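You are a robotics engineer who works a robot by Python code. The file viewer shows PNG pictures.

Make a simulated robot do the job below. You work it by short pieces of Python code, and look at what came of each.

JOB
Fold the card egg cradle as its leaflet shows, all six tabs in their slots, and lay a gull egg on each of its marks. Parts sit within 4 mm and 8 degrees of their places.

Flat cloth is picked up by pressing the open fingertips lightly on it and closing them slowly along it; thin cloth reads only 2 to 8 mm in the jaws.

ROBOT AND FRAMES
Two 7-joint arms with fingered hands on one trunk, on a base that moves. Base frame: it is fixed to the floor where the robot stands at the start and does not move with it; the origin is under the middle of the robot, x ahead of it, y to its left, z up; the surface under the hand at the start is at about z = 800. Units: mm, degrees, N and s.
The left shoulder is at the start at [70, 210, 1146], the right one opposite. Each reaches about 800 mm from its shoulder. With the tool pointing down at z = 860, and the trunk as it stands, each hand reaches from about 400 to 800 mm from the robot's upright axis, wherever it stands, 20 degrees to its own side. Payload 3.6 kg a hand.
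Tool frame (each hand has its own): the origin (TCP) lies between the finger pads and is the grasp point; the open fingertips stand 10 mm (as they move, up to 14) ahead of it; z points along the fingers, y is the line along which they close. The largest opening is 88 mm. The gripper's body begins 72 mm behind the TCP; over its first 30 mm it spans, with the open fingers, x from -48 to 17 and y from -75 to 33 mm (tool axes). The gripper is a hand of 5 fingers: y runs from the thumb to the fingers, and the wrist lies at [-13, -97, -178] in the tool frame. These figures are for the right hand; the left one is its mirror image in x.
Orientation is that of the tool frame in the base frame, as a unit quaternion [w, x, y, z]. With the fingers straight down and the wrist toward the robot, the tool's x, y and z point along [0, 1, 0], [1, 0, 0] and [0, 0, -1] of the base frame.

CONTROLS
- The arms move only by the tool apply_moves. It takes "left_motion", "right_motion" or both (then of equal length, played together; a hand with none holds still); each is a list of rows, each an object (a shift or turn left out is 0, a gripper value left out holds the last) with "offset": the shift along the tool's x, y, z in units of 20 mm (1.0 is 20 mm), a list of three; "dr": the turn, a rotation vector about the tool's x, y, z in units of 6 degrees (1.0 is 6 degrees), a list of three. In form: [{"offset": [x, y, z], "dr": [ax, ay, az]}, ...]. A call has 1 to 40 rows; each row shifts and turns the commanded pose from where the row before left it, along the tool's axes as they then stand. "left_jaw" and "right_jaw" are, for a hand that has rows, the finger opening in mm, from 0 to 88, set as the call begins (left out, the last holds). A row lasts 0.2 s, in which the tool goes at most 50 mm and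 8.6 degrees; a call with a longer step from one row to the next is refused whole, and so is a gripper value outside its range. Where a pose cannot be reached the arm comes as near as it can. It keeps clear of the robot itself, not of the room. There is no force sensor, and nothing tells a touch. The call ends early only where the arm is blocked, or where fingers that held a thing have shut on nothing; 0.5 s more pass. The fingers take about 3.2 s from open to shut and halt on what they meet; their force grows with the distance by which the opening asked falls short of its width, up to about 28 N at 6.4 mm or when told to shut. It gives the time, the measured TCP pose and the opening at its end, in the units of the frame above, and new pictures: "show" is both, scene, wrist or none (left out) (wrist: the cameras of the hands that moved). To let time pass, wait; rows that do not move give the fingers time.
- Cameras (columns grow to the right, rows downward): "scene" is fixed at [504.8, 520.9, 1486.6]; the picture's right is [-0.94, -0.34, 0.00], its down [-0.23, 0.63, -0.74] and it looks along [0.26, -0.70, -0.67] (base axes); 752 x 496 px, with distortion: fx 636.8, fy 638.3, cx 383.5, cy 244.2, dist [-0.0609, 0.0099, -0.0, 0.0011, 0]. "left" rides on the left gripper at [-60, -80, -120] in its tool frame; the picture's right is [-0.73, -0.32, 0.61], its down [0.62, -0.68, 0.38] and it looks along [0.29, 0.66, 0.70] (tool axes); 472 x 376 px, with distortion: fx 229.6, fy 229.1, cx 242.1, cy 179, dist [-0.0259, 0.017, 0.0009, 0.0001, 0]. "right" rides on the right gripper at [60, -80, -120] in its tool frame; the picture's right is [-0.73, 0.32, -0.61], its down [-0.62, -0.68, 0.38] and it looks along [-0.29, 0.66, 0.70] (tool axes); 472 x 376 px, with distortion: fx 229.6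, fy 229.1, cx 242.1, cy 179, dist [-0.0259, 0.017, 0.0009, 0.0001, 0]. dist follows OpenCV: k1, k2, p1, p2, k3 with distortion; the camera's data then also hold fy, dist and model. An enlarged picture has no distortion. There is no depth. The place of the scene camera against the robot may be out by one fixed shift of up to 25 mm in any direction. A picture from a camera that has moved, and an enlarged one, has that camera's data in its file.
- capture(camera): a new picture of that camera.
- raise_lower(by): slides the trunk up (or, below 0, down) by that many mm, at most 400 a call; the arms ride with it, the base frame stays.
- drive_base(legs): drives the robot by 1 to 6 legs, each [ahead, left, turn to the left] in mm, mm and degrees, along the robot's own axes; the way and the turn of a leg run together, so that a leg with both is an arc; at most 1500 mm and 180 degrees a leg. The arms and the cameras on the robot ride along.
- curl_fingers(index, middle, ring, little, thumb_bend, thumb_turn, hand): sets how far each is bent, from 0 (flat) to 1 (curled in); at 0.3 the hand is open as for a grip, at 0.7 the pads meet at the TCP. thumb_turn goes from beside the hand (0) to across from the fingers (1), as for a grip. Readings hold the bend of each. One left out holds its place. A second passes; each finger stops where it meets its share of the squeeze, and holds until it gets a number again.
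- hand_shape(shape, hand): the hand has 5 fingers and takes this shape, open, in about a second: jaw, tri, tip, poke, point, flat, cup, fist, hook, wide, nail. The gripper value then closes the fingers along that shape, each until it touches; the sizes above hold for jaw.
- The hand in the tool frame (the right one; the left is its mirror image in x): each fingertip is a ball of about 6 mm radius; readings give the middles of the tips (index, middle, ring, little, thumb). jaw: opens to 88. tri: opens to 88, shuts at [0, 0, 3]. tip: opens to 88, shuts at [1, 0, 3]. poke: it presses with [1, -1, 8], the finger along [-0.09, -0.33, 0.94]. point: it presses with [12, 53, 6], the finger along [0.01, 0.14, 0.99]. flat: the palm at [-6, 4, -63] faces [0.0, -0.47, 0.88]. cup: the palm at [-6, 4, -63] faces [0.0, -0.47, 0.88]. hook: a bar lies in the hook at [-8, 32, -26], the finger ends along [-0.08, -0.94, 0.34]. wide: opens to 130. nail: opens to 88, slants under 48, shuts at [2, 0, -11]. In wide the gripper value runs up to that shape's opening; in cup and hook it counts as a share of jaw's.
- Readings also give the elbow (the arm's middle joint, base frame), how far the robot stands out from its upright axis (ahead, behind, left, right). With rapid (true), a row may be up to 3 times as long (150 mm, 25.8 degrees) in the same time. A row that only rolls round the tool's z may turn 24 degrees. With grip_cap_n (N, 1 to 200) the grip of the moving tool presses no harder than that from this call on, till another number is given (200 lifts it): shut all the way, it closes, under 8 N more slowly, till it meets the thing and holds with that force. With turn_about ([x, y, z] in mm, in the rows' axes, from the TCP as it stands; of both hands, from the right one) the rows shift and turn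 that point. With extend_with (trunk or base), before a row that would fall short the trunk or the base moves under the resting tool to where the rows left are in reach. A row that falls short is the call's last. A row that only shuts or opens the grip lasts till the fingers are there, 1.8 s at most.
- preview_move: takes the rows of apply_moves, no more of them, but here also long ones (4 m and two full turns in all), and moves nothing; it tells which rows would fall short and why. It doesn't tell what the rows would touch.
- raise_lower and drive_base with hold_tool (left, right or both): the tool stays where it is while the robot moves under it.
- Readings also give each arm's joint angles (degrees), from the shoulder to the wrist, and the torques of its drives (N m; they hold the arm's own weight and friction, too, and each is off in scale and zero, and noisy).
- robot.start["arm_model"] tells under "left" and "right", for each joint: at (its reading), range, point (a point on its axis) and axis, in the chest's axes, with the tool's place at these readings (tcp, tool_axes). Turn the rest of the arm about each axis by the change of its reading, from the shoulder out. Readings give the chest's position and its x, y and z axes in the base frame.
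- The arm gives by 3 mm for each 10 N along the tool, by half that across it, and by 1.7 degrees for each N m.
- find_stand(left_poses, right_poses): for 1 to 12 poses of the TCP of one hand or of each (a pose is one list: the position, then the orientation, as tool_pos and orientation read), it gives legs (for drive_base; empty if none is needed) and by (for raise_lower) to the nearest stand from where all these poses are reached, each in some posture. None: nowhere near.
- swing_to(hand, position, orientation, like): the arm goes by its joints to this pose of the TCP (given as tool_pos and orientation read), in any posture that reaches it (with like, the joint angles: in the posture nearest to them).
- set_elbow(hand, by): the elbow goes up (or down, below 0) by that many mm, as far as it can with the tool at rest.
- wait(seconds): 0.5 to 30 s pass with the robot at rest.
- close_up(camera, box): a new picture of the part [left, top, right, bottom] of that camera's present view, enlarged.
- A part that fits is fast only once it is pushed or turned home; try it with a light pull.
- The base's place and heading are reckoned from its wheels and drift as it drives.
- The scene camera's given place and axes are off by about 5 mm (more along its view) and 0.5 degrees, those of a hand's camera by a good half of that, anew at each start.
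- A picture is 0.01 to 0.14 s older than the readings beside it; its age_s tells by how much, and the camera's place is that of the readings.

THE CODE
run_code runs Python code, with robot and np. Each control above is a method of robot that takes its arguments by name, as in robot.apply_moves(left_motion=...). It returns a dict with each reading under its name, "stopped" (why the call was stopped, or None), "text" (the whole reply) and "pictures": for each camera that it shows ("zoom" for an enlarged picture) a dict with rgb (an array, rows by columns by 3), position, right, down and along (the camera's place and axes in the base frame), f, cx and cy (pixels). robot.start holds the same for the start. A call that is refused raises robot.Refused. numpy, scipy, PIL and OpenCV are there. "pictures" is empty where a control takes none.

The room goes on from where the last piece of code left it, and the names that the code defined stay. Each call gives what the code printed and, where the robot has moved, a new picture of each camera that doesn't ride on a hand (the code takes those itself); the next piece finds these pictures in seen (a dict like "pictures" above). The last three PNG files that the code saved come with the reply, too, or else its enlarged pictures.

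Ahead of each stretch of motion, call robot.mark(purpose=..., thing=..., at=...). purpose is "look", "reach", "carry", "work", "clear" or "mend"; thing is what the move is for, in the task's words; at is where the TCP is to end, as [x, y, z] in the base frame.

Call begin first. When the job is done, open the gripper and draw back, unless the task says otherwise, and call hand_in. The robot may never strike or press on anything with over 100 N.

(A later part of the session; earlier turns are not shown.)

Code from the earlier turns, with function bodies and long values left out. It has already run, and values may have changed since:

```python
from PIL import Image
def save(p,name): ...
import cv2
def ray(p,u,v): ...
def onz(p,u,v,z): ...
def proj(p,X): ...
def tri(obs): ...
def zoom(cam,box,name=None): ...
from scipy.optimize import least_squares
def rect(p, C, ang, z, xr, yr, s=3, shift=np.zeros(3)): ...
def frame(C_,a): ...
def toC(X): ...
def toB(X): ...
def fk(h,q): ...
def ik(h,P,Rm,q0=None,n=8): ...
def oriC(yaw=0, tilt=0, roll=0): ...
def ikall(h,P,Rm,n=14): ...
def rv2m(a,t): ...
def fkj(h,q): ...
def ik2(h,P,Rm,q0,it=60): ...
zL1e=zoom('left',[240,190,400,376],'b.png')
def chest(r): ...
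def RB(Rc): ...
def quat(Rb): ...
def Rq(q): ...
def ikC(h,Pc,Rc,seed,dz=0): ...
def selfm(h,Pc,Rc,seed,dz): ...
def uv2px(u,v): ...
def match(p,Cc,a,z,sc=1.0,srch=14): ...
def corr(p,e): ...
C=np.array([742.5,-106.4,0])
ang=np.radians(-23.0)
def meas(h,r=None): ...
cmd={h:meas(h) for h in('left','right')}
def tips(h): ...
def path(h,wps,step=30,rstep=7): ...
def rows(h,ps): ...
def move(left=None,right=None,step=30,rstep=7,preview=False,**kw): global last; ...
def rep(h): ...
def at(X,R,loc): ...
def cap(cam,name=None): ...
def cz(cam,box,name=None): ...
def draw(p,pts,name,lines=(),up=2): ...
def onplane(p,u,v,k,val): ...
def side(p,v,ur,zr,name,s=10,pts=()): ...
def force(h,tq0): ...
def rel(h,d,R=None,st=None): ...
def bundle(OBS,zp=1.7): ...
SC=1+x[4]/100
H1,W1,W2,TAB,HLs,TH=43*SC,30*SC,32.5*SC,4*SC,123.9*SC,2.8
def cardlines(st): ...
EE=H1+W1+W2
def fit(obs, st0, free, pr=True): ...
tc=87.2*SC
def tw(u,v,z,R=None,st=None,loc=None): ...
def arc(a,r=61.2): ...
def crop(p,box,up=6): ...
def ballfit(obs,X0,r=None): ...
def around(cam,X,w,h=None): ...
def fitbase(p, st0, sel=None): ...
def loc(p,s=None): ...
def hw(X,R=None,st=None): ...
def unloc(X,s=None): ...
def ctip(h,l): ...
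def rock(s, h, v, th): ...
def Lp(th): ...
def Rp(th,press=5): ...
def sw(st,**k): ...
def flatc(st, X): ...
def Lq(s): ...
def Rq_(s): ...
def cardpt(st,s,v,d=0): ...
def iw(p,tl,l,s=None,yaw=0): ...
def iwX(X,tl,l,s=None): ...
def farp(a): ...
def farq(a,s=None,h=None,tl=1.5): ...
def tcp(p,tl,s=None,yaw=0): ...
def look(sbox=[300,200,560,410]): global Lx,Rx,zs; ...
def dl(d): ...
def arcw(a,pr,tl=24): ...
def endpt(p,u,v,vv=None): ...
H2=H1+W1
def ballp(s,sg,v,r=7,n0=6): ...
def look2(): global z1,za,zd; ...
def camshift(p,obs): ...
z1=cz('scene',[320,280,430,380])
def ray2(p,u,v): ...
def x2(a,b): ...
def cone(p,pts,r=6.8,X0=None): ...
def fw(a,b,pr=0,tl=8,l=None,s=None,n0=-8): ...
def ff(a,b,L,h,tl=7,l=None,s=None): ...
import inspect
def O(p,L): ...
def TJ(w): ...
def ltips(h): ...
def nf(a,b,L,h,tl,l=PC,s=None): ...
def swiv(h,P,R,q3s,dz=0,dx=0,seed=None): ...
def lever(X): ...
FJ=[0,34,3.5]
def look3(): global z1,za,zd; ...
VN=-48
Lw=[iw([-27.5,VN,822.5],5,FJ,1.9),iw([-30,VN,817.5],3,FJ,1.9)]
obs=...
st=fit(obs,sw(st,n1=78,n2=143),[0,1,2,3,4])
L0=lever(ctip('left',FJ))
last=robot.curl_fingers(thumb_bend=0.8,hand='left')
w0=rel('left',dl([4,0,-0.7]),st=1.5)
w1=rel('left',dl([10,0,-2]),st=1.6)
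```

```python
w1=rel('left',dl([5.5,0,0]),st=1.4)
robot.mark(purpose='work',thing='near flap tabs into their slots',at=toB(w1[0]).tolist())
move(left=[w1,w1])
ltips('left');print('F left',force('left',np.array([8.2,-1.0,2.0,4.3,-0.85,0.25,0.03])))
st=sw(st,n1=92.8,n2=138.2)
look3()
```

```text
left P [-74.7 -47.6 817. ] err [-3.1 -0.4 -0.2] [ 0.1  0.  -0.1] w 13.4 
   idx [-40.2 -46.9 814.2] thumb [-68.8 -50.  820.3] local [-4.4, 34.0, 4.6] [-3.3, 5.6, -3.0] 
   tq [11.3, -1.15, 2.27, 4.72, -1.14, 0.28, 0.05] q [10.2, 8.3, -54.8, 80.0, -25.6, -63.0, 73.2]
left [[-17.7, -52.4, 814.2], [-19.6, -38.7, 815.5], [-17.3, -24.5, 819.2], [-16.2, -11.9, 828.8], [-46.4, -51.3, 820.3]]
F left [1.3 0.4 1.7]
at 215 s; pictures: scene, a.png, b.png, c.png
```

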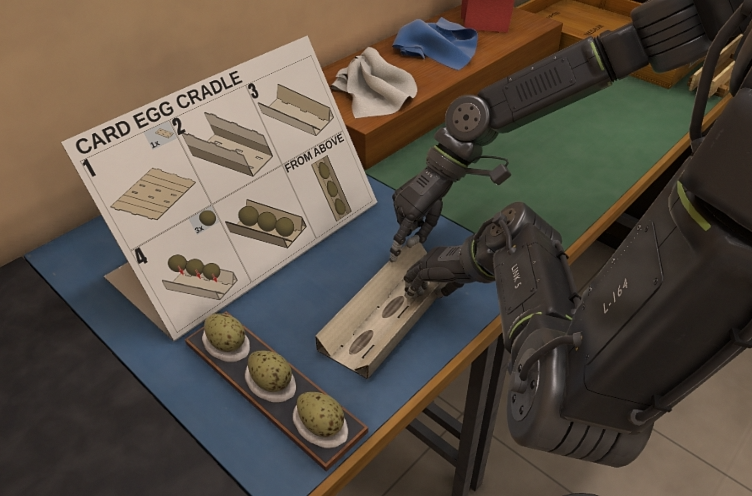

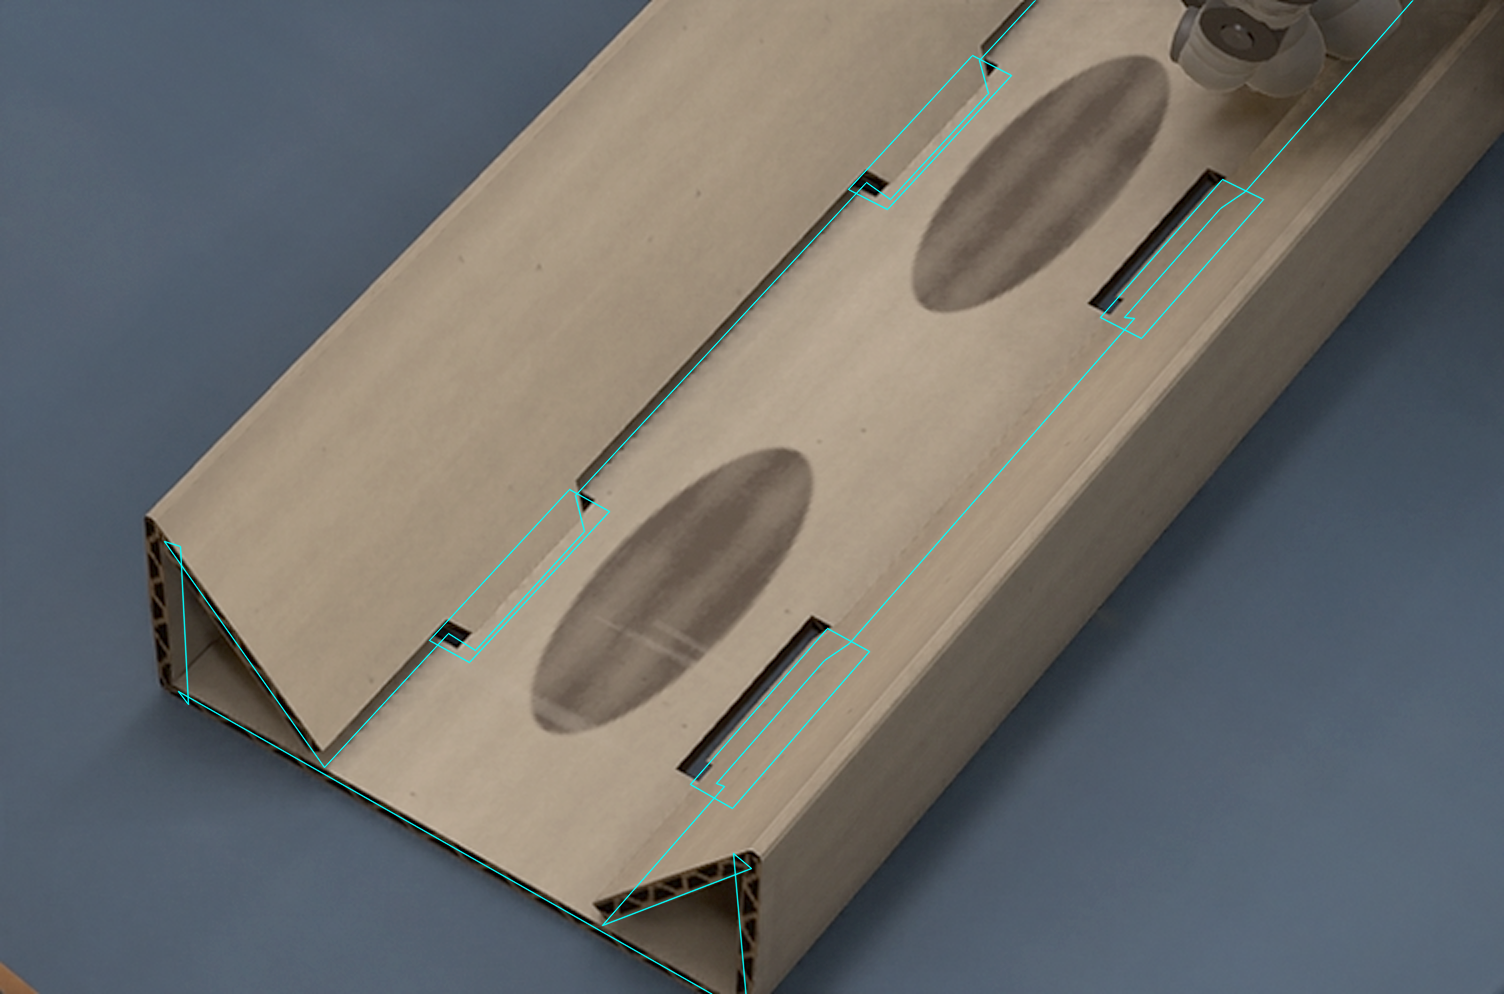

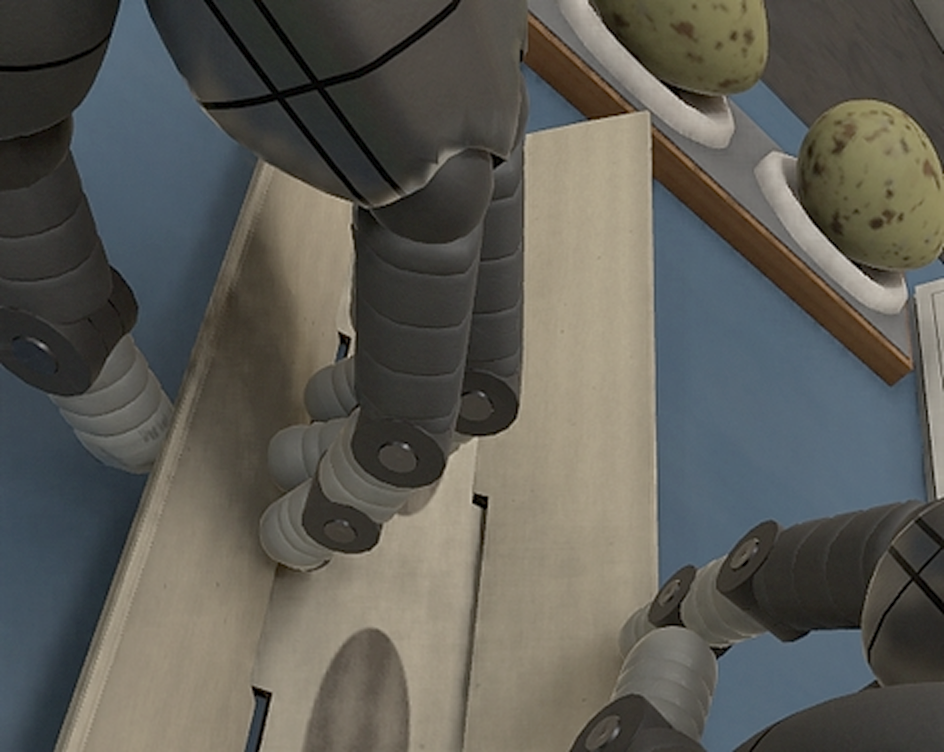

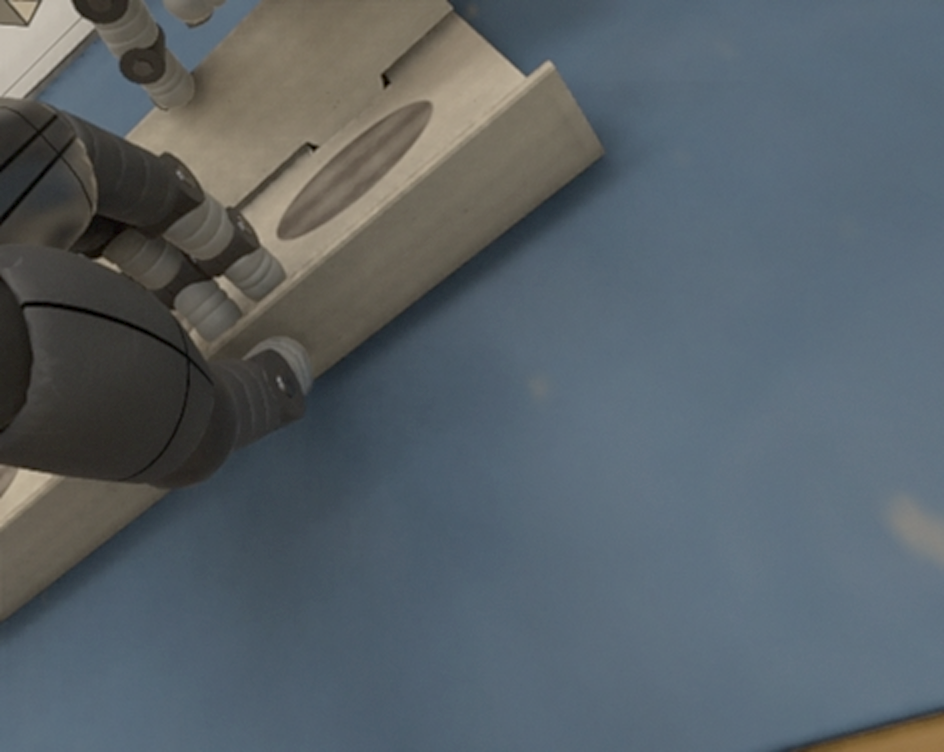

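```python
obs=O(z1,[(592,904,-EE,HLs,2.8),(706,762,-EE-TAB,tc+11.2,2.8),(1116,299,-EE-TAB,11.2,2.8),(748,849,-H2-.01,HLs,2.8),(324,749,EE,HLs,2.8),(458,648,16*SC,tc+14*SC),(877,198,16*SC,14*SC),(676,769,-16*SC,tc+14*SC),(1087,303,-16*SC,14*SC),(1209,168,-16*SC,-14*SC),(812,614,-16*SC,tc-14*SC),(158,517,H2+.01,HLs,2.8)])
st=fit(obs,st,[0,1,2,3,4,5,6])
w1=rel('left',dl([0,0,12]),st=3)
robot.mark(purpose='clear',thing='near flap of the egg cradle',at=toB(w1[0]).tolist())
move(left=[rel('left',[0,0,0])]*2+[w1],left_jaw=62)
ltips('left');look3()
```

```text
st [-27.9   7.1   8.3  86.1 144.   91.  137.7   0.    0. ] cam [-0.  0. -0.] res [ 0.2 -0.1  0.2 -0.1  0.2 -0.3 -0.3  0.  -0.  -0.3 -0.2  0.  -0.2 -0.1
 -0.1  0.2  0.1  0.3  0.1 -0.1  0.1  0.1  0.   0.4]
left P [-72.7 -48.3 830.4] err [-1.2 -1.2  1.2] [ 0.1  0.  -0.1] w 61.1 
   idx [-35.1 -48.  830.1] thumb [-110.3  -53.6  826. ] local [-5.1, 37.2, 2.2] [0.3, -38.1, 2.4] 
   tq [8.76, -1.74, 1.35, 5.06, -0.66, 0.11, -0.01] q [10.1, 8.8, -54.3, 83.0, -24.6, -65.1, 71.5]
left [[-15.1, -53.5, 830.1], [-15.4, -39.1, 829.3], [-16.0, -25.1, 832.8], [-14.1, -12.8, 844.6], [-90.3, -48.1, 826.0]]
at 218 s; pictures: scene, a.png, b.png, c.png
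```

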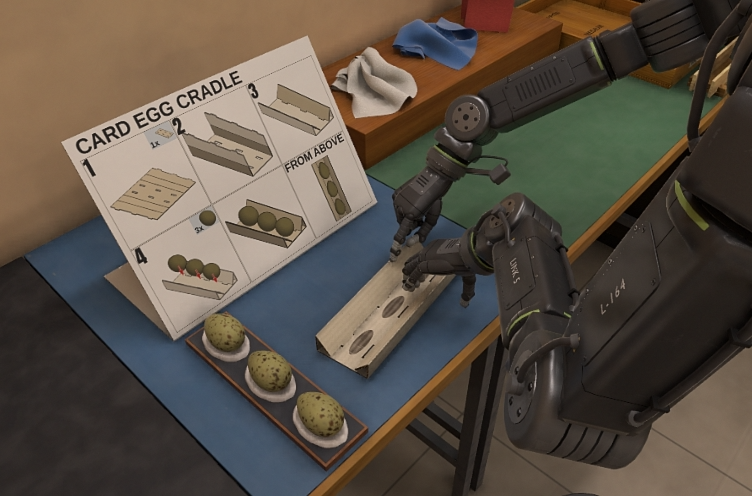

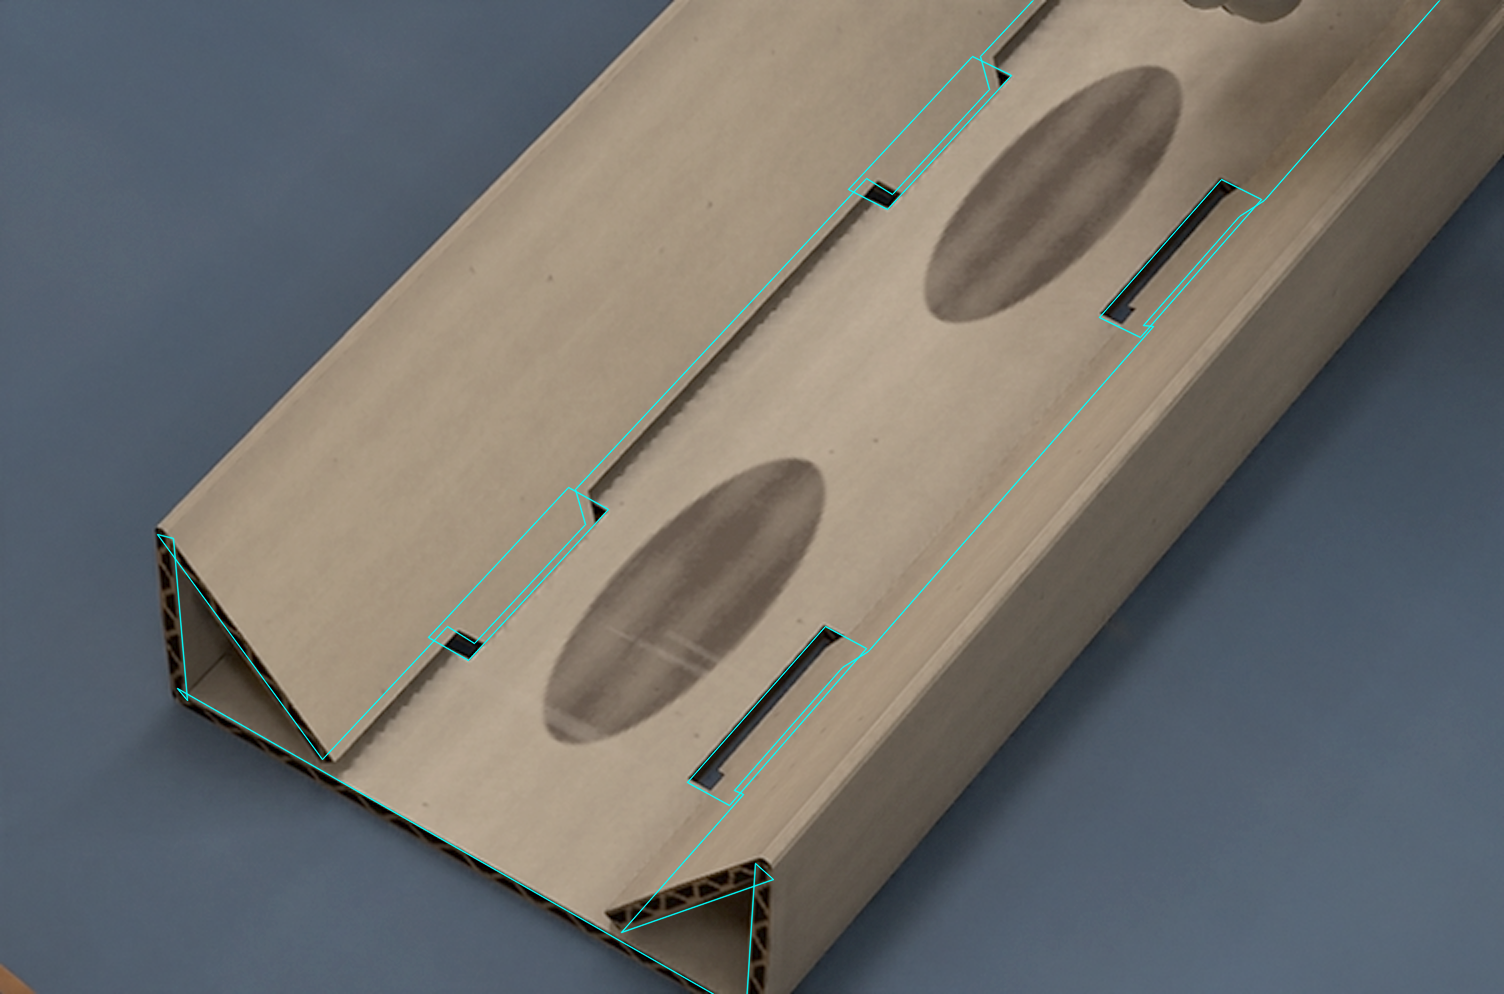

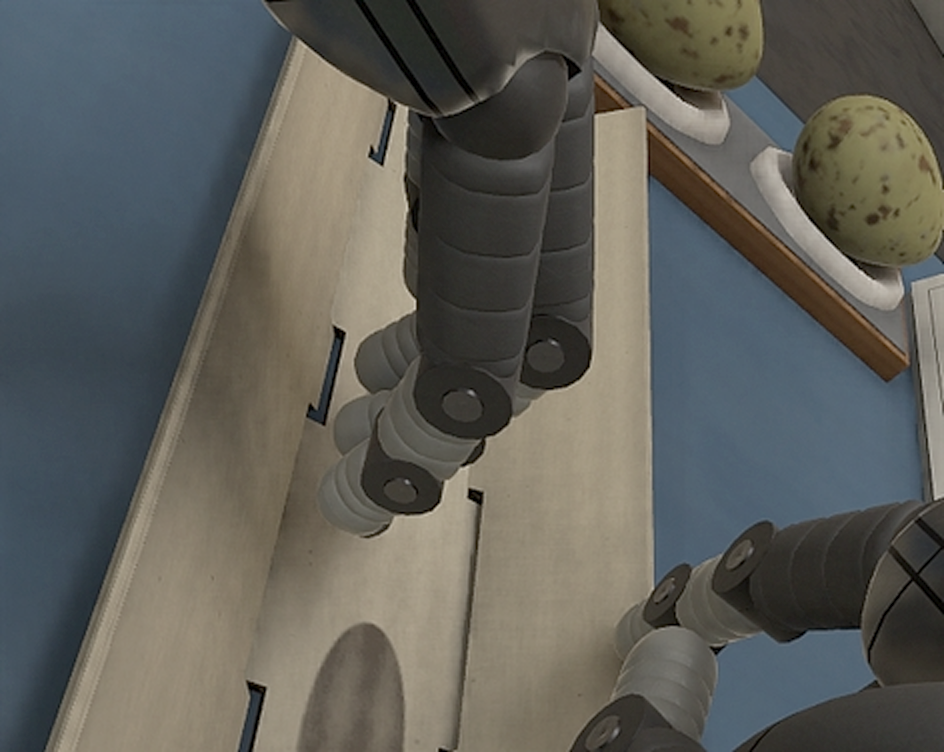

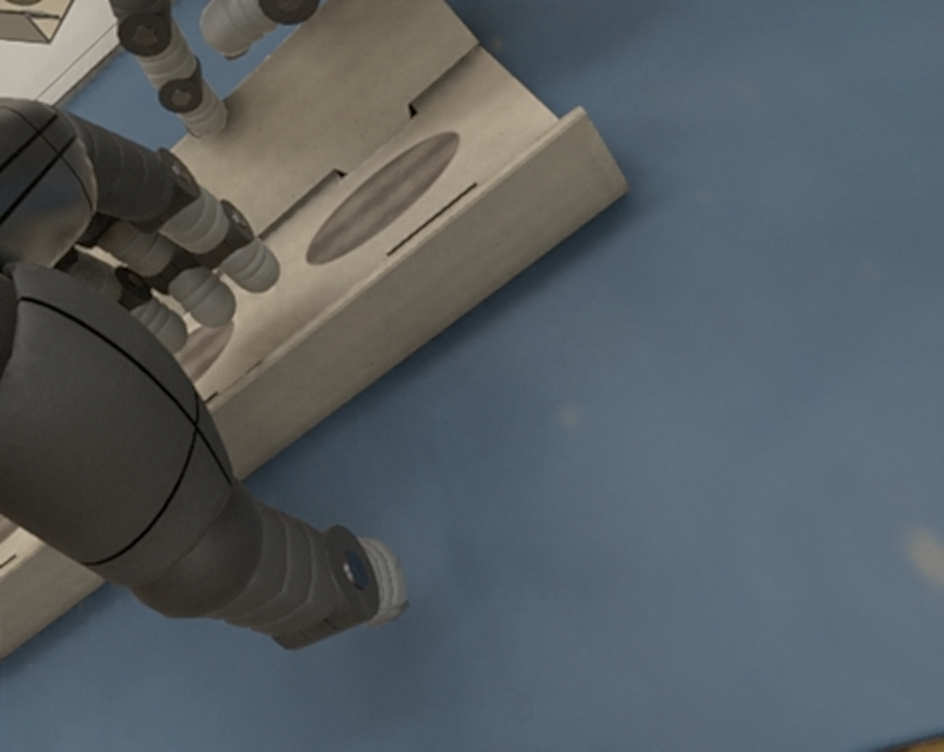

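```python
zl=cz('scene',[270,135,380,235]);draw(zl,[],'a.png')
zl2=cz('scene',[150,185,320,310]);draw(zl2,[],'b.png')
ze2=cz('scene',[180,300,375,465]);draw(ze2,[],'c.png')
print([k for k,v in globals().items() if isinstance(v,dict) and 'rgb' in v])
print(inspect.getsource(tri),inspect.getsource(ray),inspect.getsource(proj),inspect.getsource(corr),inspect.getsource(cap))
```

```text
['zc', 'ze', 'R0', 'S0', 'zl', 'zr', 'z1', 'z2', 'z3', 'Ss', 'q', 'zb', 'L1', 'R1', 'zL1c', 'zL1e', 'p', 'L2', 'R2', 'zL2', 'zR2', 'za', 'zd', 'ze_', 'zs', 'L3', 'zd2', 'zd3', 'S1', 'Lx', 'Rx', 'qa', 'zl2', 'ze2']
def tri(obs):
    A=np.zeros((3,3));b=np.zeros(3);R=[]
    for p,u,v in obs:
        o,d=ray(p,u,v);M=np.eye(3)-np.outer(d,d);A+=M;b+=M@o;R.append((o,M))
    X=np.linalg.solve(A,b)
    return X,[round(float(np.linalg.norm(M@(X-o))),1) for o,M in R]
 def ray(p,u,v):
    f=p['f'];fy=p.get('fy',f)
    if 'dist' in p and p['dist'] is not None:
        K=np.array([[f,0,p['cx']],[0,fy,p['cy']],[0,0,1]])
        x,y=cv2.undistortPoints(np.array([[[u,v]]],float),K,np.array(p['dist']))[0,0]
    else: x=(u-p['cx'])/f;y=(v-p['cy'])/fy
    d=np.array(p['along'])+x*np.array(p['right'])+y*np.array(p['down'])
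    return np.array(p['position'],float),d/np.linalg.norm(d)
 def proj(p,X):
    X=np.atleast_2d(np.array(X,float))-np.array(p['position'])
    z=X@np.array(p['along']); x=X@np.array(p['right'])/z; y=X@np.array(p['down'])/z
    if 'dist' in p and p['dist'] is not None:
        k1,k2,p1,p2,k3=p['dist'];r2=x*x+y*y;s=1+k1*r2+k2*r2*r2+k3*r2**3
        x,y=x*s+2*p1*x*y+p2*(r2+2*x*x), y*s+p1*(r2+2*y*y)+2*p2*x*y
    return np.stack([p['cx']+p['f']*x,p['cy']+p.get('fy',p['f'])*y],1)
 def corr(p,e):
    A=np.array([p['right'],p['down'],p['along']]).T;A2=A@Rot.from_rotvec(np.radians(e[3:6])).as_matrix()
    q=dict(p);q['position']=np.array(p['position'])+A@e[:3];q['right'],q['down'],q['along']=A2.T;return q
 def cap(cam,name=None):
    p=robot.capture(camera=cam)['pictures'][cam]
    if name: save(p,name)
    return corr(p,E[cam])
at 218 s; pictures: a.png, b.png, c.png
```

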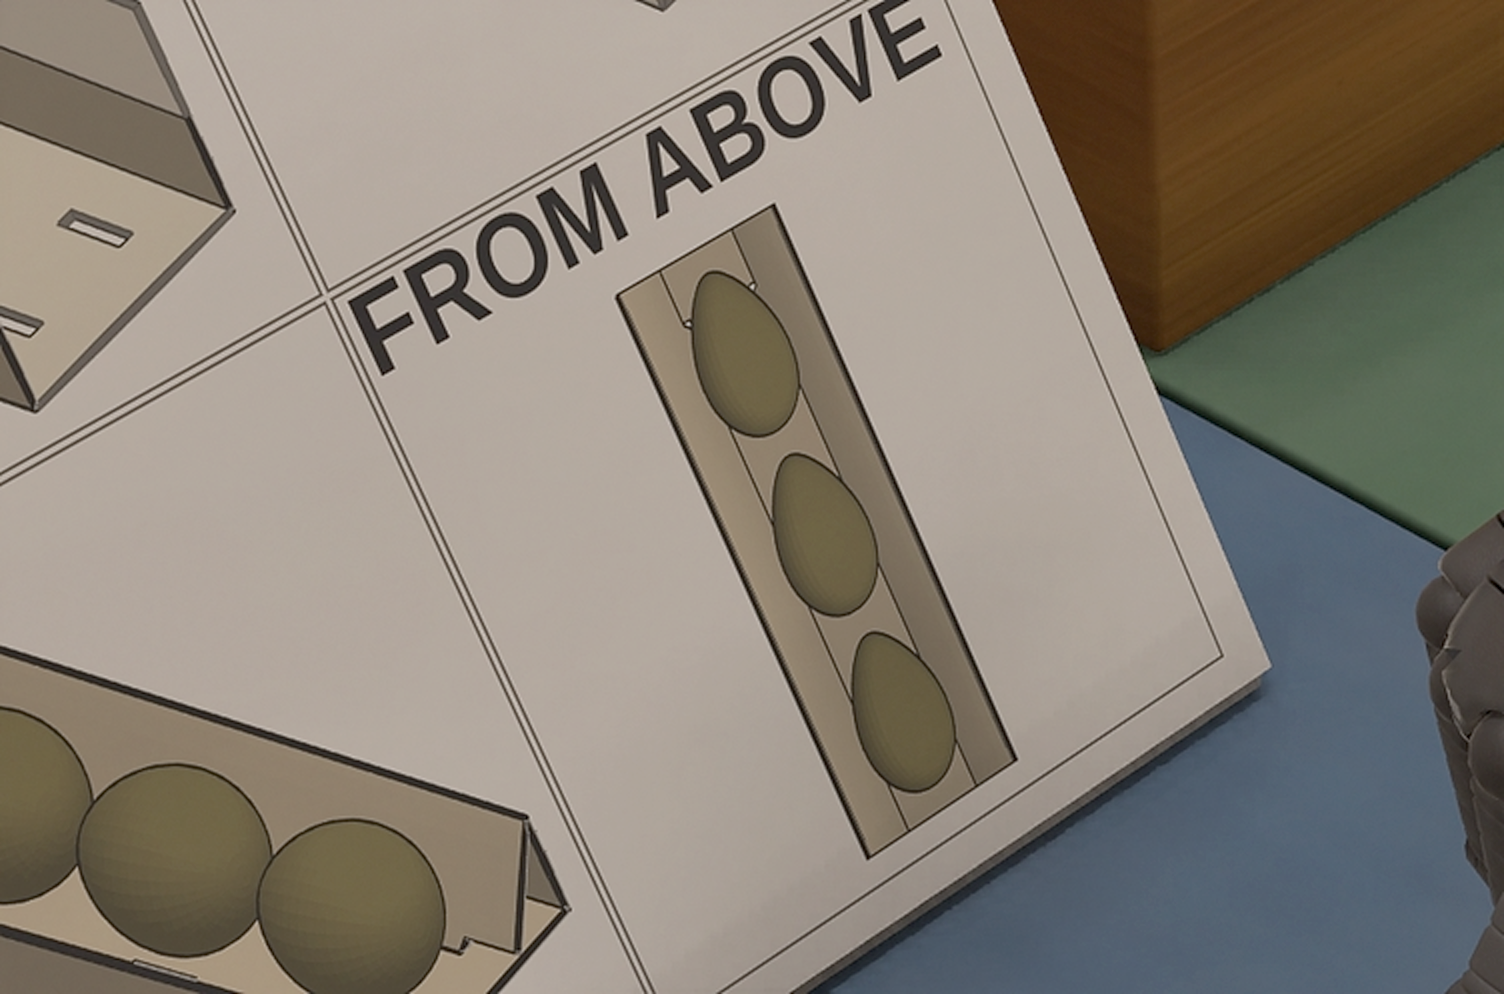

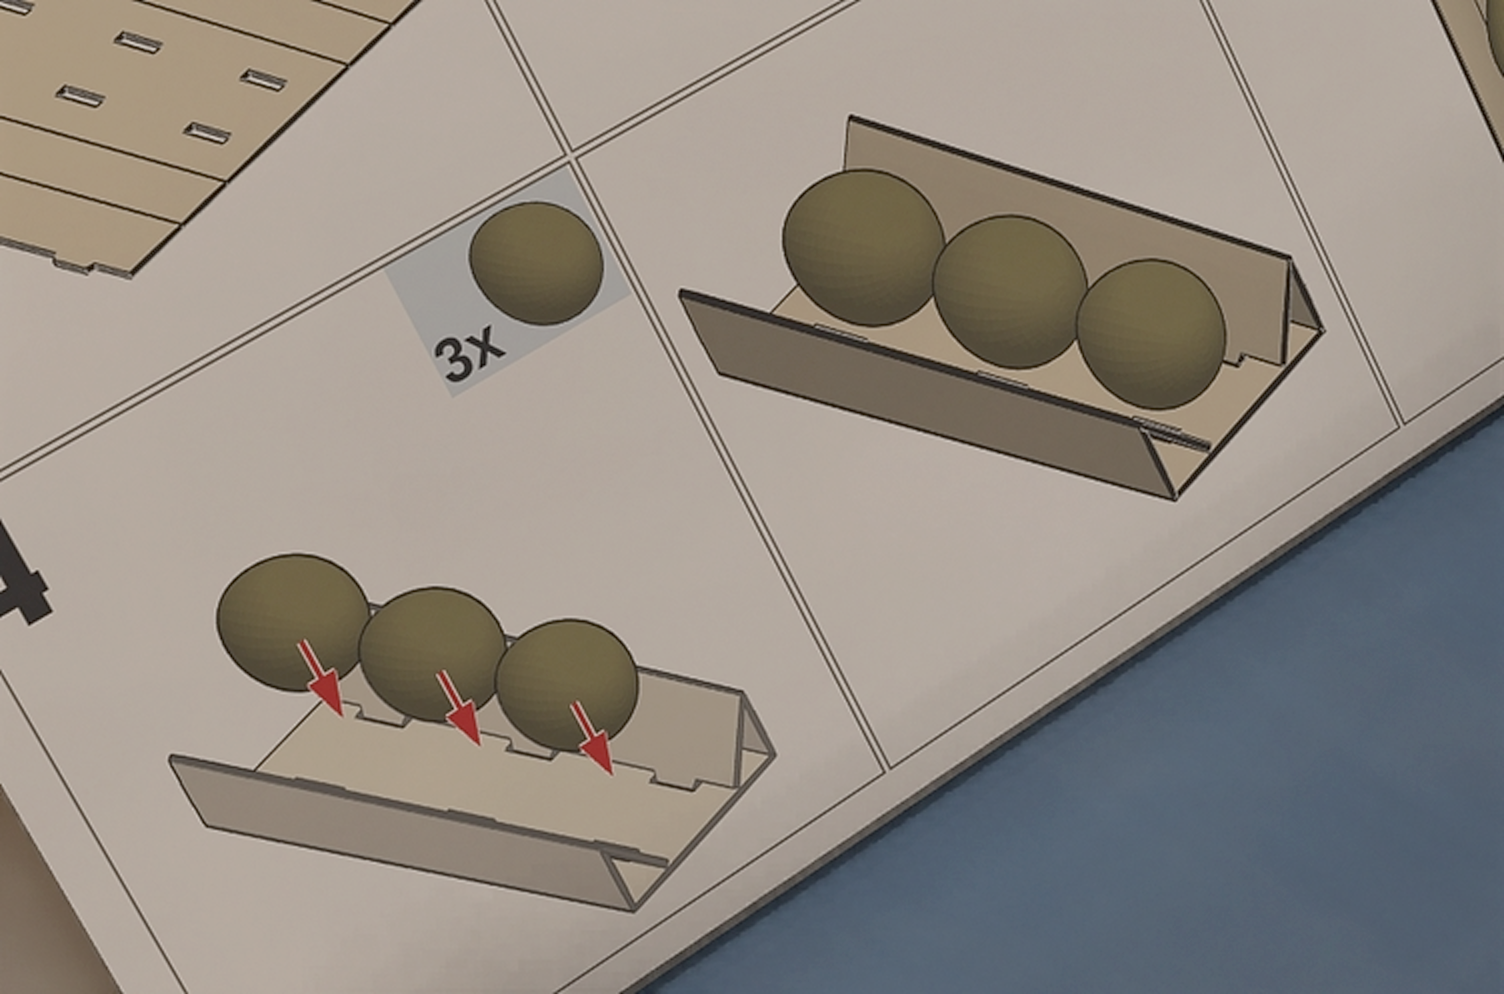

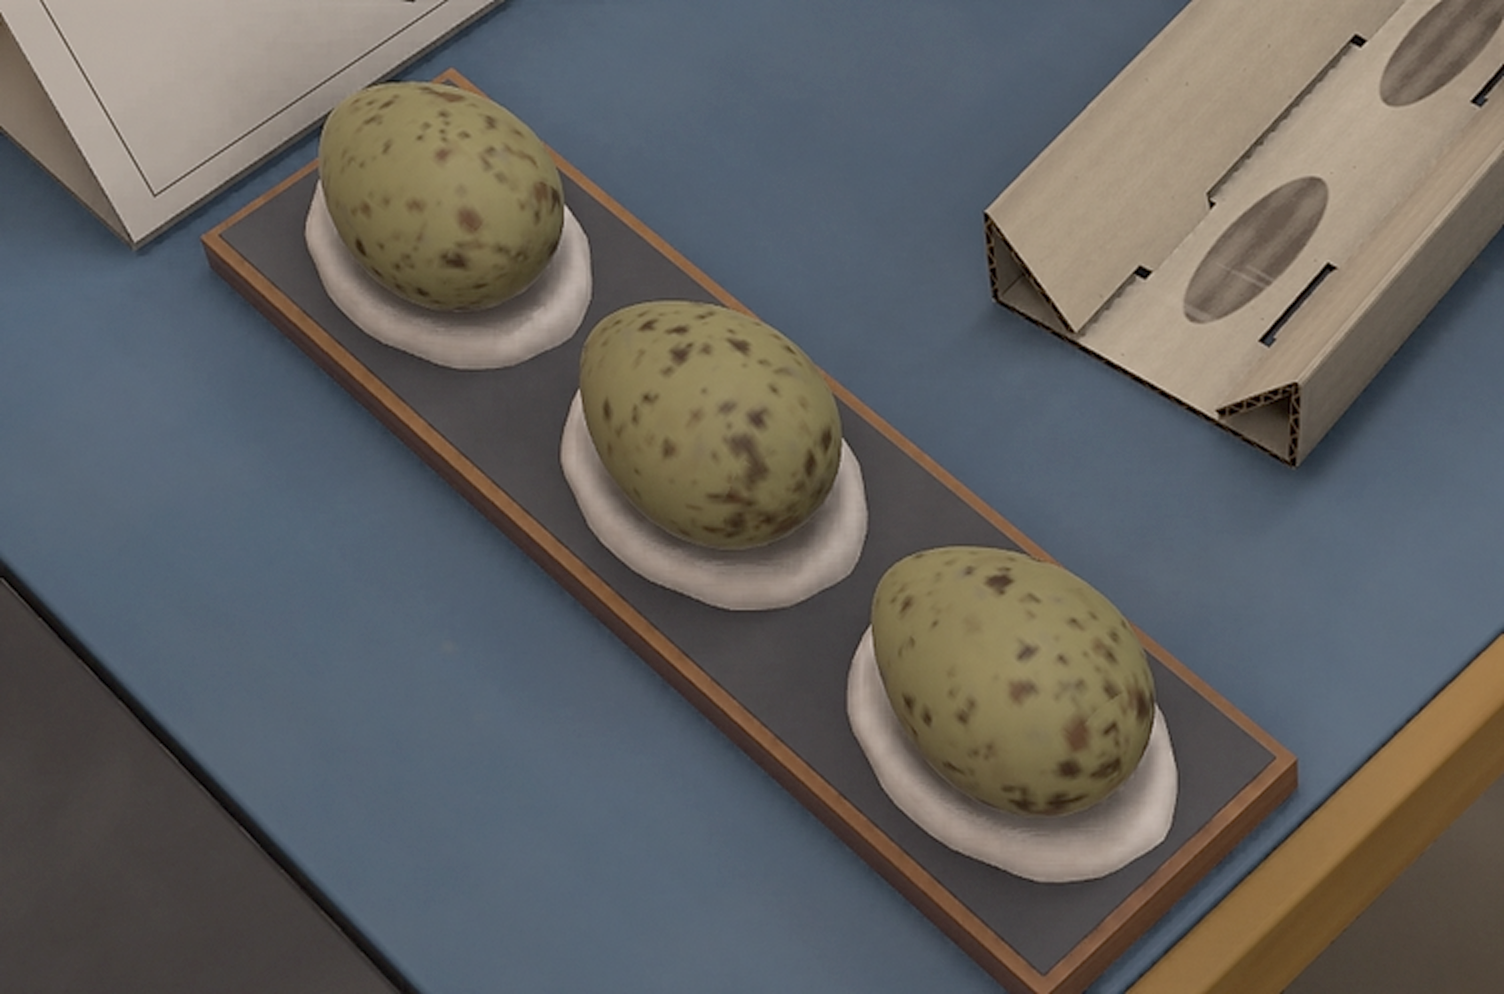

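```python
src=(np.float32([[616,295.5],[775.5,205],[1017,759.5],[867,858]])+.5)/2-.5
S=5;dst=np.float32([[126,43.9],[126,-43.9],[-126,-43.9],[-126,43.9]]);dpx=np.float32(np.c_[(dst[:,0]+140)*S,(55-dst[:,1])*S])
Hm=cv2.getPerspectiveTransform(src,dpx);im=cv2.warpPerspective(np.asarray(zl['rgb']).astype(np.uint8),Hm,(280*S,110*S),flags=cv2.INTER_CUBIC)
hsv=cv2.cvtColor(im,cv2.COLOR_RGB2HSV);m=((hsv[...,0]>19)&(hsv[...,0]<40)&(hsv[...,1]>70)).astype(np.uint8);m=cv2.morphologyEx(m,cv2.MORPH_OPEN,np.ones((7,7)))
n,lab,ss,ce=cv2.connectedComponentsWithStats(m)
for i in range(1,n):
    if ss[i,4]>5000:
        x,y,w,h=ss[i,:4];wd=(lab==i).sum(0);print('ext',x/S-140,(x+w)/S-140,'mid',(x+w/2)/S-140,'len',w/S,'wid',h/S,'ymid',55-(y+h/2)/S,'widest',np.where(wd>0.9*wd.max())[0].mean()/S-140,'com',(wd**2*np.arange(len(wd))).sum()/(wd**2).sum()/S-140)
        prof=wd[x:x+w]/S/2
Image.fromarray(im).save('a.png')
print(prof[::18])
zr2=cz('right',[150,0,370,150]);draw(zr2,[],'b.png')
draw(zL1e,[],'c.png')
```

```text
ext -114.8 -47.0 mid -80.9 len 67.8 wid 47.6 ymid -0.7999999999999972 widest -85.62244897959184 com -83.51066707877298
ext -33.2 33.80000000000001 mid 0.30000000000001137 len 67.0 wid 46.0 ymid -0.6000000000000014 widest -6.9045045045045015 com -3.0979015591287293
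ext 47.0 114.80000000000001 mid 80.9 len 67.8 wid 45.6 ymid -0.20000000000000284 widest 75.19814814814814 com 77.66021459625077
[ 1.7 11.1 15.4 17.7 19.7 20.7 22.2 22.5 22.8 22.1 19.6 21.3 18.  18.
 16.7 13.5 12.6  8.2  5.7]
at 218 s; pictures: a.png, b.png, c.png
```

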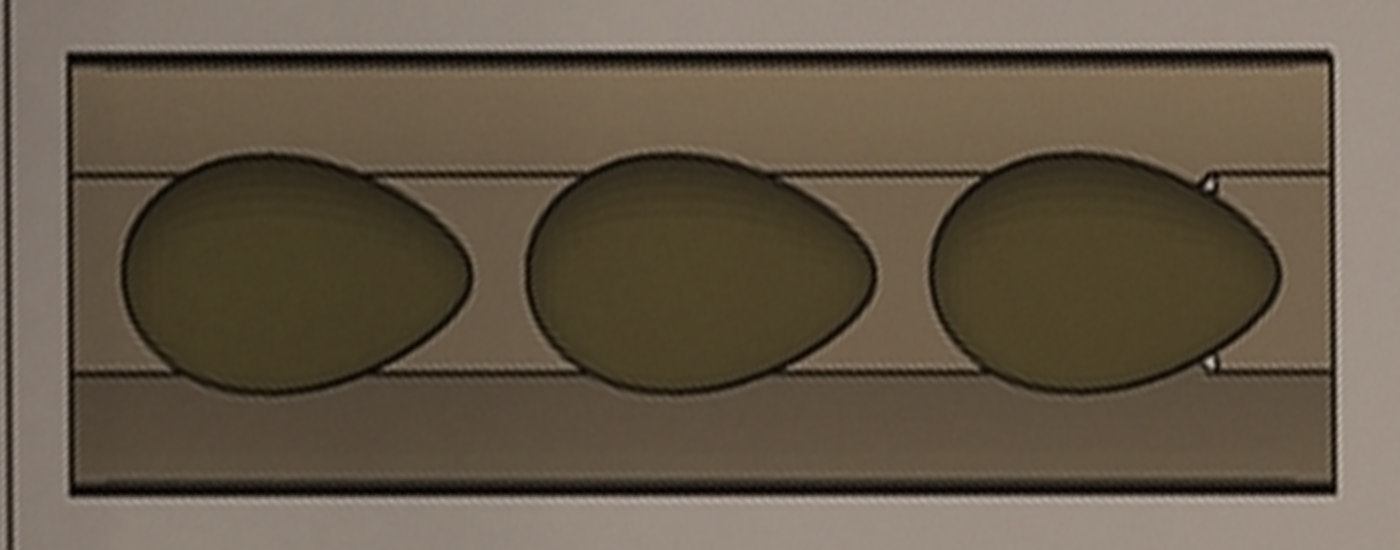

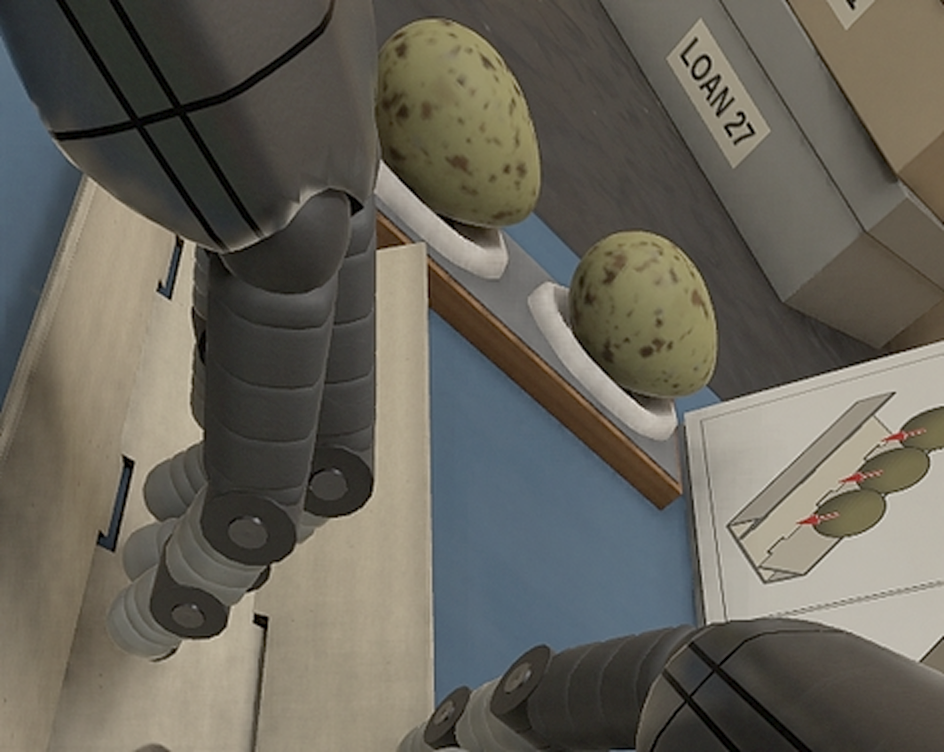

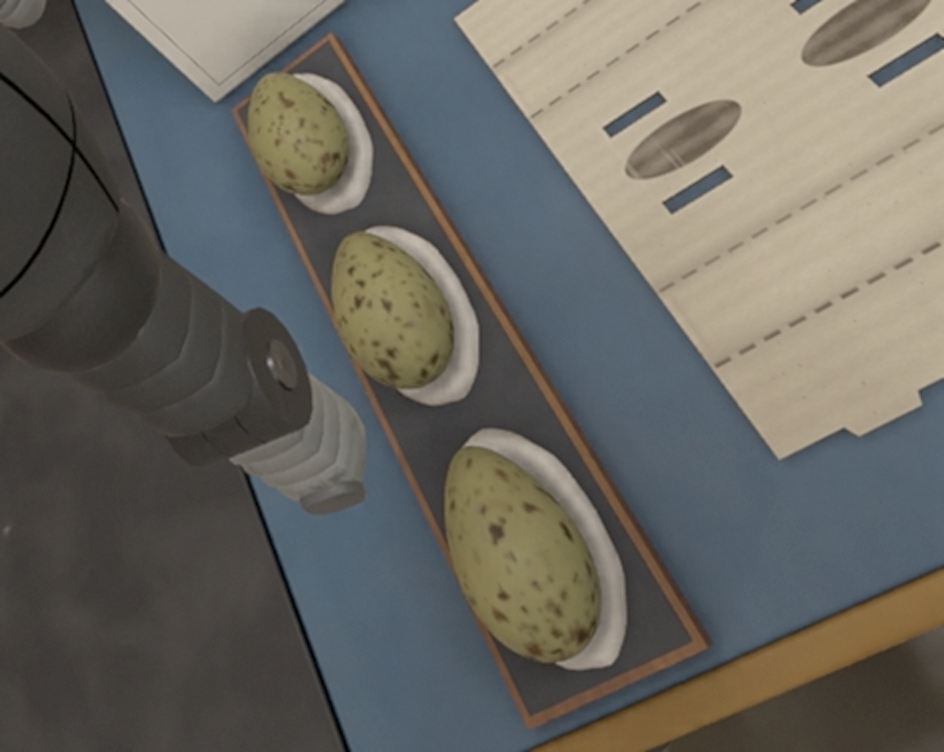

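```python
from scipy.ndimage import map_coordinates,gaussian_filter
TT=np.cos(np.linspace(0,np.pi,241))
SH=np.array([34.65,23.8,0.165])
def eax(e): y,p=np.radians(e[3:5]);return np.array([np.cos(y)*np.cos(p),np.sin(y)*np.cos(p),np.sin(p)])
def esup(e,sh,N):
    a=eax(e);c=N@a;s=np.sqrt(np.maximum(0,1-c*c));r=sh[1]*np.sqrt(1-TT**2)*(1-sh[2]*TT)
    V=np.outer(c,sh[0]*TT)+np.outer(s,r);i=V.argmax(1)
    rad=(N-np.outer(c,a))/np.maximum(s,1e-9)[:,None]
    return N@e[:3]+V.max(1),e[:3]+np.outer(sh[0]*TT[i],a)+rad*r[i][:,None]
FB=frame(C,ang)
def esil(e,sh,o,n=120):
    d=e[:3]-o;D_=np.linalg.norm(d);d=d/D_;x=np.cross(d,[0,.01,1]);x/=np.linalg.norm(x);y=np.cross(d,x);t=np.linspace(0,2*np.pi,n,endpoint=False);U=np.outer(np.cos(t),x)+np.outer(np.sin(t),y);al=np.full(n,28/D_)
    for k in range(6):
        N=U*np.cos(al)[:,None]-np.outer(np.sin(al),d);h,P=esup(e,sh,N);al+=(h-N@o)/D_/np.cos(al)
    return P
def eedges(p,e,sh,rng=4.0,off=np.zeros(3),thr=1.2):
    o=toC(p['position']);P=esil(np.r_[e[:3]+off,e[3:]],sh,o);q=proj(p,toB(P));t=np.roll(q,-1,0)-np.roll(q,1,0);t/=np.linalg.norm(t,axis=1)[:,None];n=np.c_[t[:,1],-t[:,0]];n*=np.sign(((q-q.mean(0))*n).sum(1))[:,None]
    im=np.asarray(p['rgb']).astype(float);g=gaussian_filter(100*(im[...,1]-im[...,2]-0.7*np.maximum(0,im[...,0]-im[...,1]))/(im.mean(2)+25),1.0)
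    px=p['f']/np.linalg.norm(e[:3]-o);s=np.arange(-rng*px-4,rng*px+4,.25);out=[];H_,W_=g.shape
    for qi,ni,ti in zip(q,n,t):
        xy=qi+np.outer(s,ni)
        if xy.min()<1 or xy[:,0].max()>W_-2 or xy[:,1].max()>H_-2: continue
        v=map_coordinates(g,[xy[:,1],xy[:,0]],order=1);dv=v[:-16]-v[16:];k=dv.argmax()
        if dv[k]>9 and v[k]>12 and v[k+16]<9 and 0<k<len(dv)-1:
            w=np.maximum(0,dv-.6*dv[k])*(np.abs(np.arange(len(dv))-k)<14);c=qi+ni*(w@s[8:-8]/w.sum())
            r1=ray(p,*(c-ti))[1];r2=ray(p,*(c+ti))[1];N=FB@np.cross(r1,r2);N/=np.linalg.norm(N);N*=-np.sign(N@(e[:3]-o));out.append(np.r_[c,N])
    return np.array(out).reshape(-1,5)
def efit(eg,views,sh=None,fs=False,rngs=(6,3,1.5),pr=True):
    # eg: list of egg states; views: (pic,sigma_offset,[egg idx])
    sh=SH if sh is None else sh;ne=len(eg);x=np.r_[np.ravel(eg),np.zeros(3*len(views)),sh].astype(float)
    for rng in rngs:
        ed=[(j,i,eedges(v[0],x[5*i:5*i+5],x[-3:],rng,x[5*ne+3*j:5*ne+3*j+3])) for j,v in enumerate(views) for i in v[2]]
        def f(x):
            r=[]
            for j,i,E_ in ed:
                if len(E_): N=E_[:,2:];d=(esup(x[5*i:5*i+5],x[-3:],N)[0]+N@(x[5*ne+3*j:5*ne+3*j+3]-toC(views[j][0]['position'])))/.25;r.append(np.sign(d)*np.sqrt(np.log1p(d*d))*.5)
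            r+=[x[5*ne+3*j:5*ne+3*j+3]/v[1] for j,v in enumerate(views)]+[(x[-3:]-sh)/np.array([1,1,.03])/(1 if fs else .001)]
            return np.concatenate(r)
        x=least_squares(f,x).x
    if pr:
        print(x[:5*ne].reshape(-1,5),'off',x[5*ne:-3].reshape(-1,3),'sh',x[-3:]*[1,1,100])
        for j,i,E_ in ed:
            if len(E_): N=E_[:,2:];d=esup(x[5*i:5*i+5],x[-3:],N)[0]+N@(x[5*ne+3*j:5*ne+3*j+3]-toC(views[j][0]['position']));print(' view',j,'egg',i,len(d),'mad %.2f mean %.2f'%(np.median(np.abs(d)),np.median(d)))
    return x[:5*ne].reshape(-1,5),x[5*ne:-3].reshape(-1,3),x[-3:]
def edraw(p,eg,name,off=np.zeros(3),sh=None,extra=[]):
    Ls=[esil(np.r_[e[:3]+off,e[3:]],SH if sh is None else sh,toC(p['position'])) for e in eg];draw(p,[],name,[np.r_[L,L[:1]] for L in Ls]+list(extra))
def onz(p,u,v,z):
    o,d=ray(p,(u+.5)/2-.5,(v+.5)/2-.5);return toC(o+d*(z-o[2])/d[2])
EG=np.array([np.r_[onz(ze2,u,v,835),0,0] for u,v in [(1010,676),(708,421),(440,193)]]);print(EG)
EG,of,sh=efit(EG,[(ze2,.1,[0,1,2])],rngs=(5,2))
edraw(ze2,EG,'a.png');edraw(zr2,EG,'b.png');edraw(zL1e,EG,'c.png')
```

```text
[[-99.5 219.2 835.    0.    0. ]
 [ -5.2 219.9 835.    0.    0. ]
 [ 89.2 220.3 835.    0.    0. ]]
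[[-83.5 208.1 808.3   2.5   1.5]
 [ 12.4 210.3 812.4   1.3  -1.7]
 [109.3 211.5 814.    0.9  -3.4]] off [[-0. -0. -0.]] sh [34.6 23.8 16.5]
 view 0 egg 0 109 mad 0.18 mean 0.00
 view 0 egg 1 111 mad 0.14 mean 0.01
 view 0 egg 2 113 mad 0.14 mean 0.00
at 218 s; pictures: a.png, b.png, c.png
```

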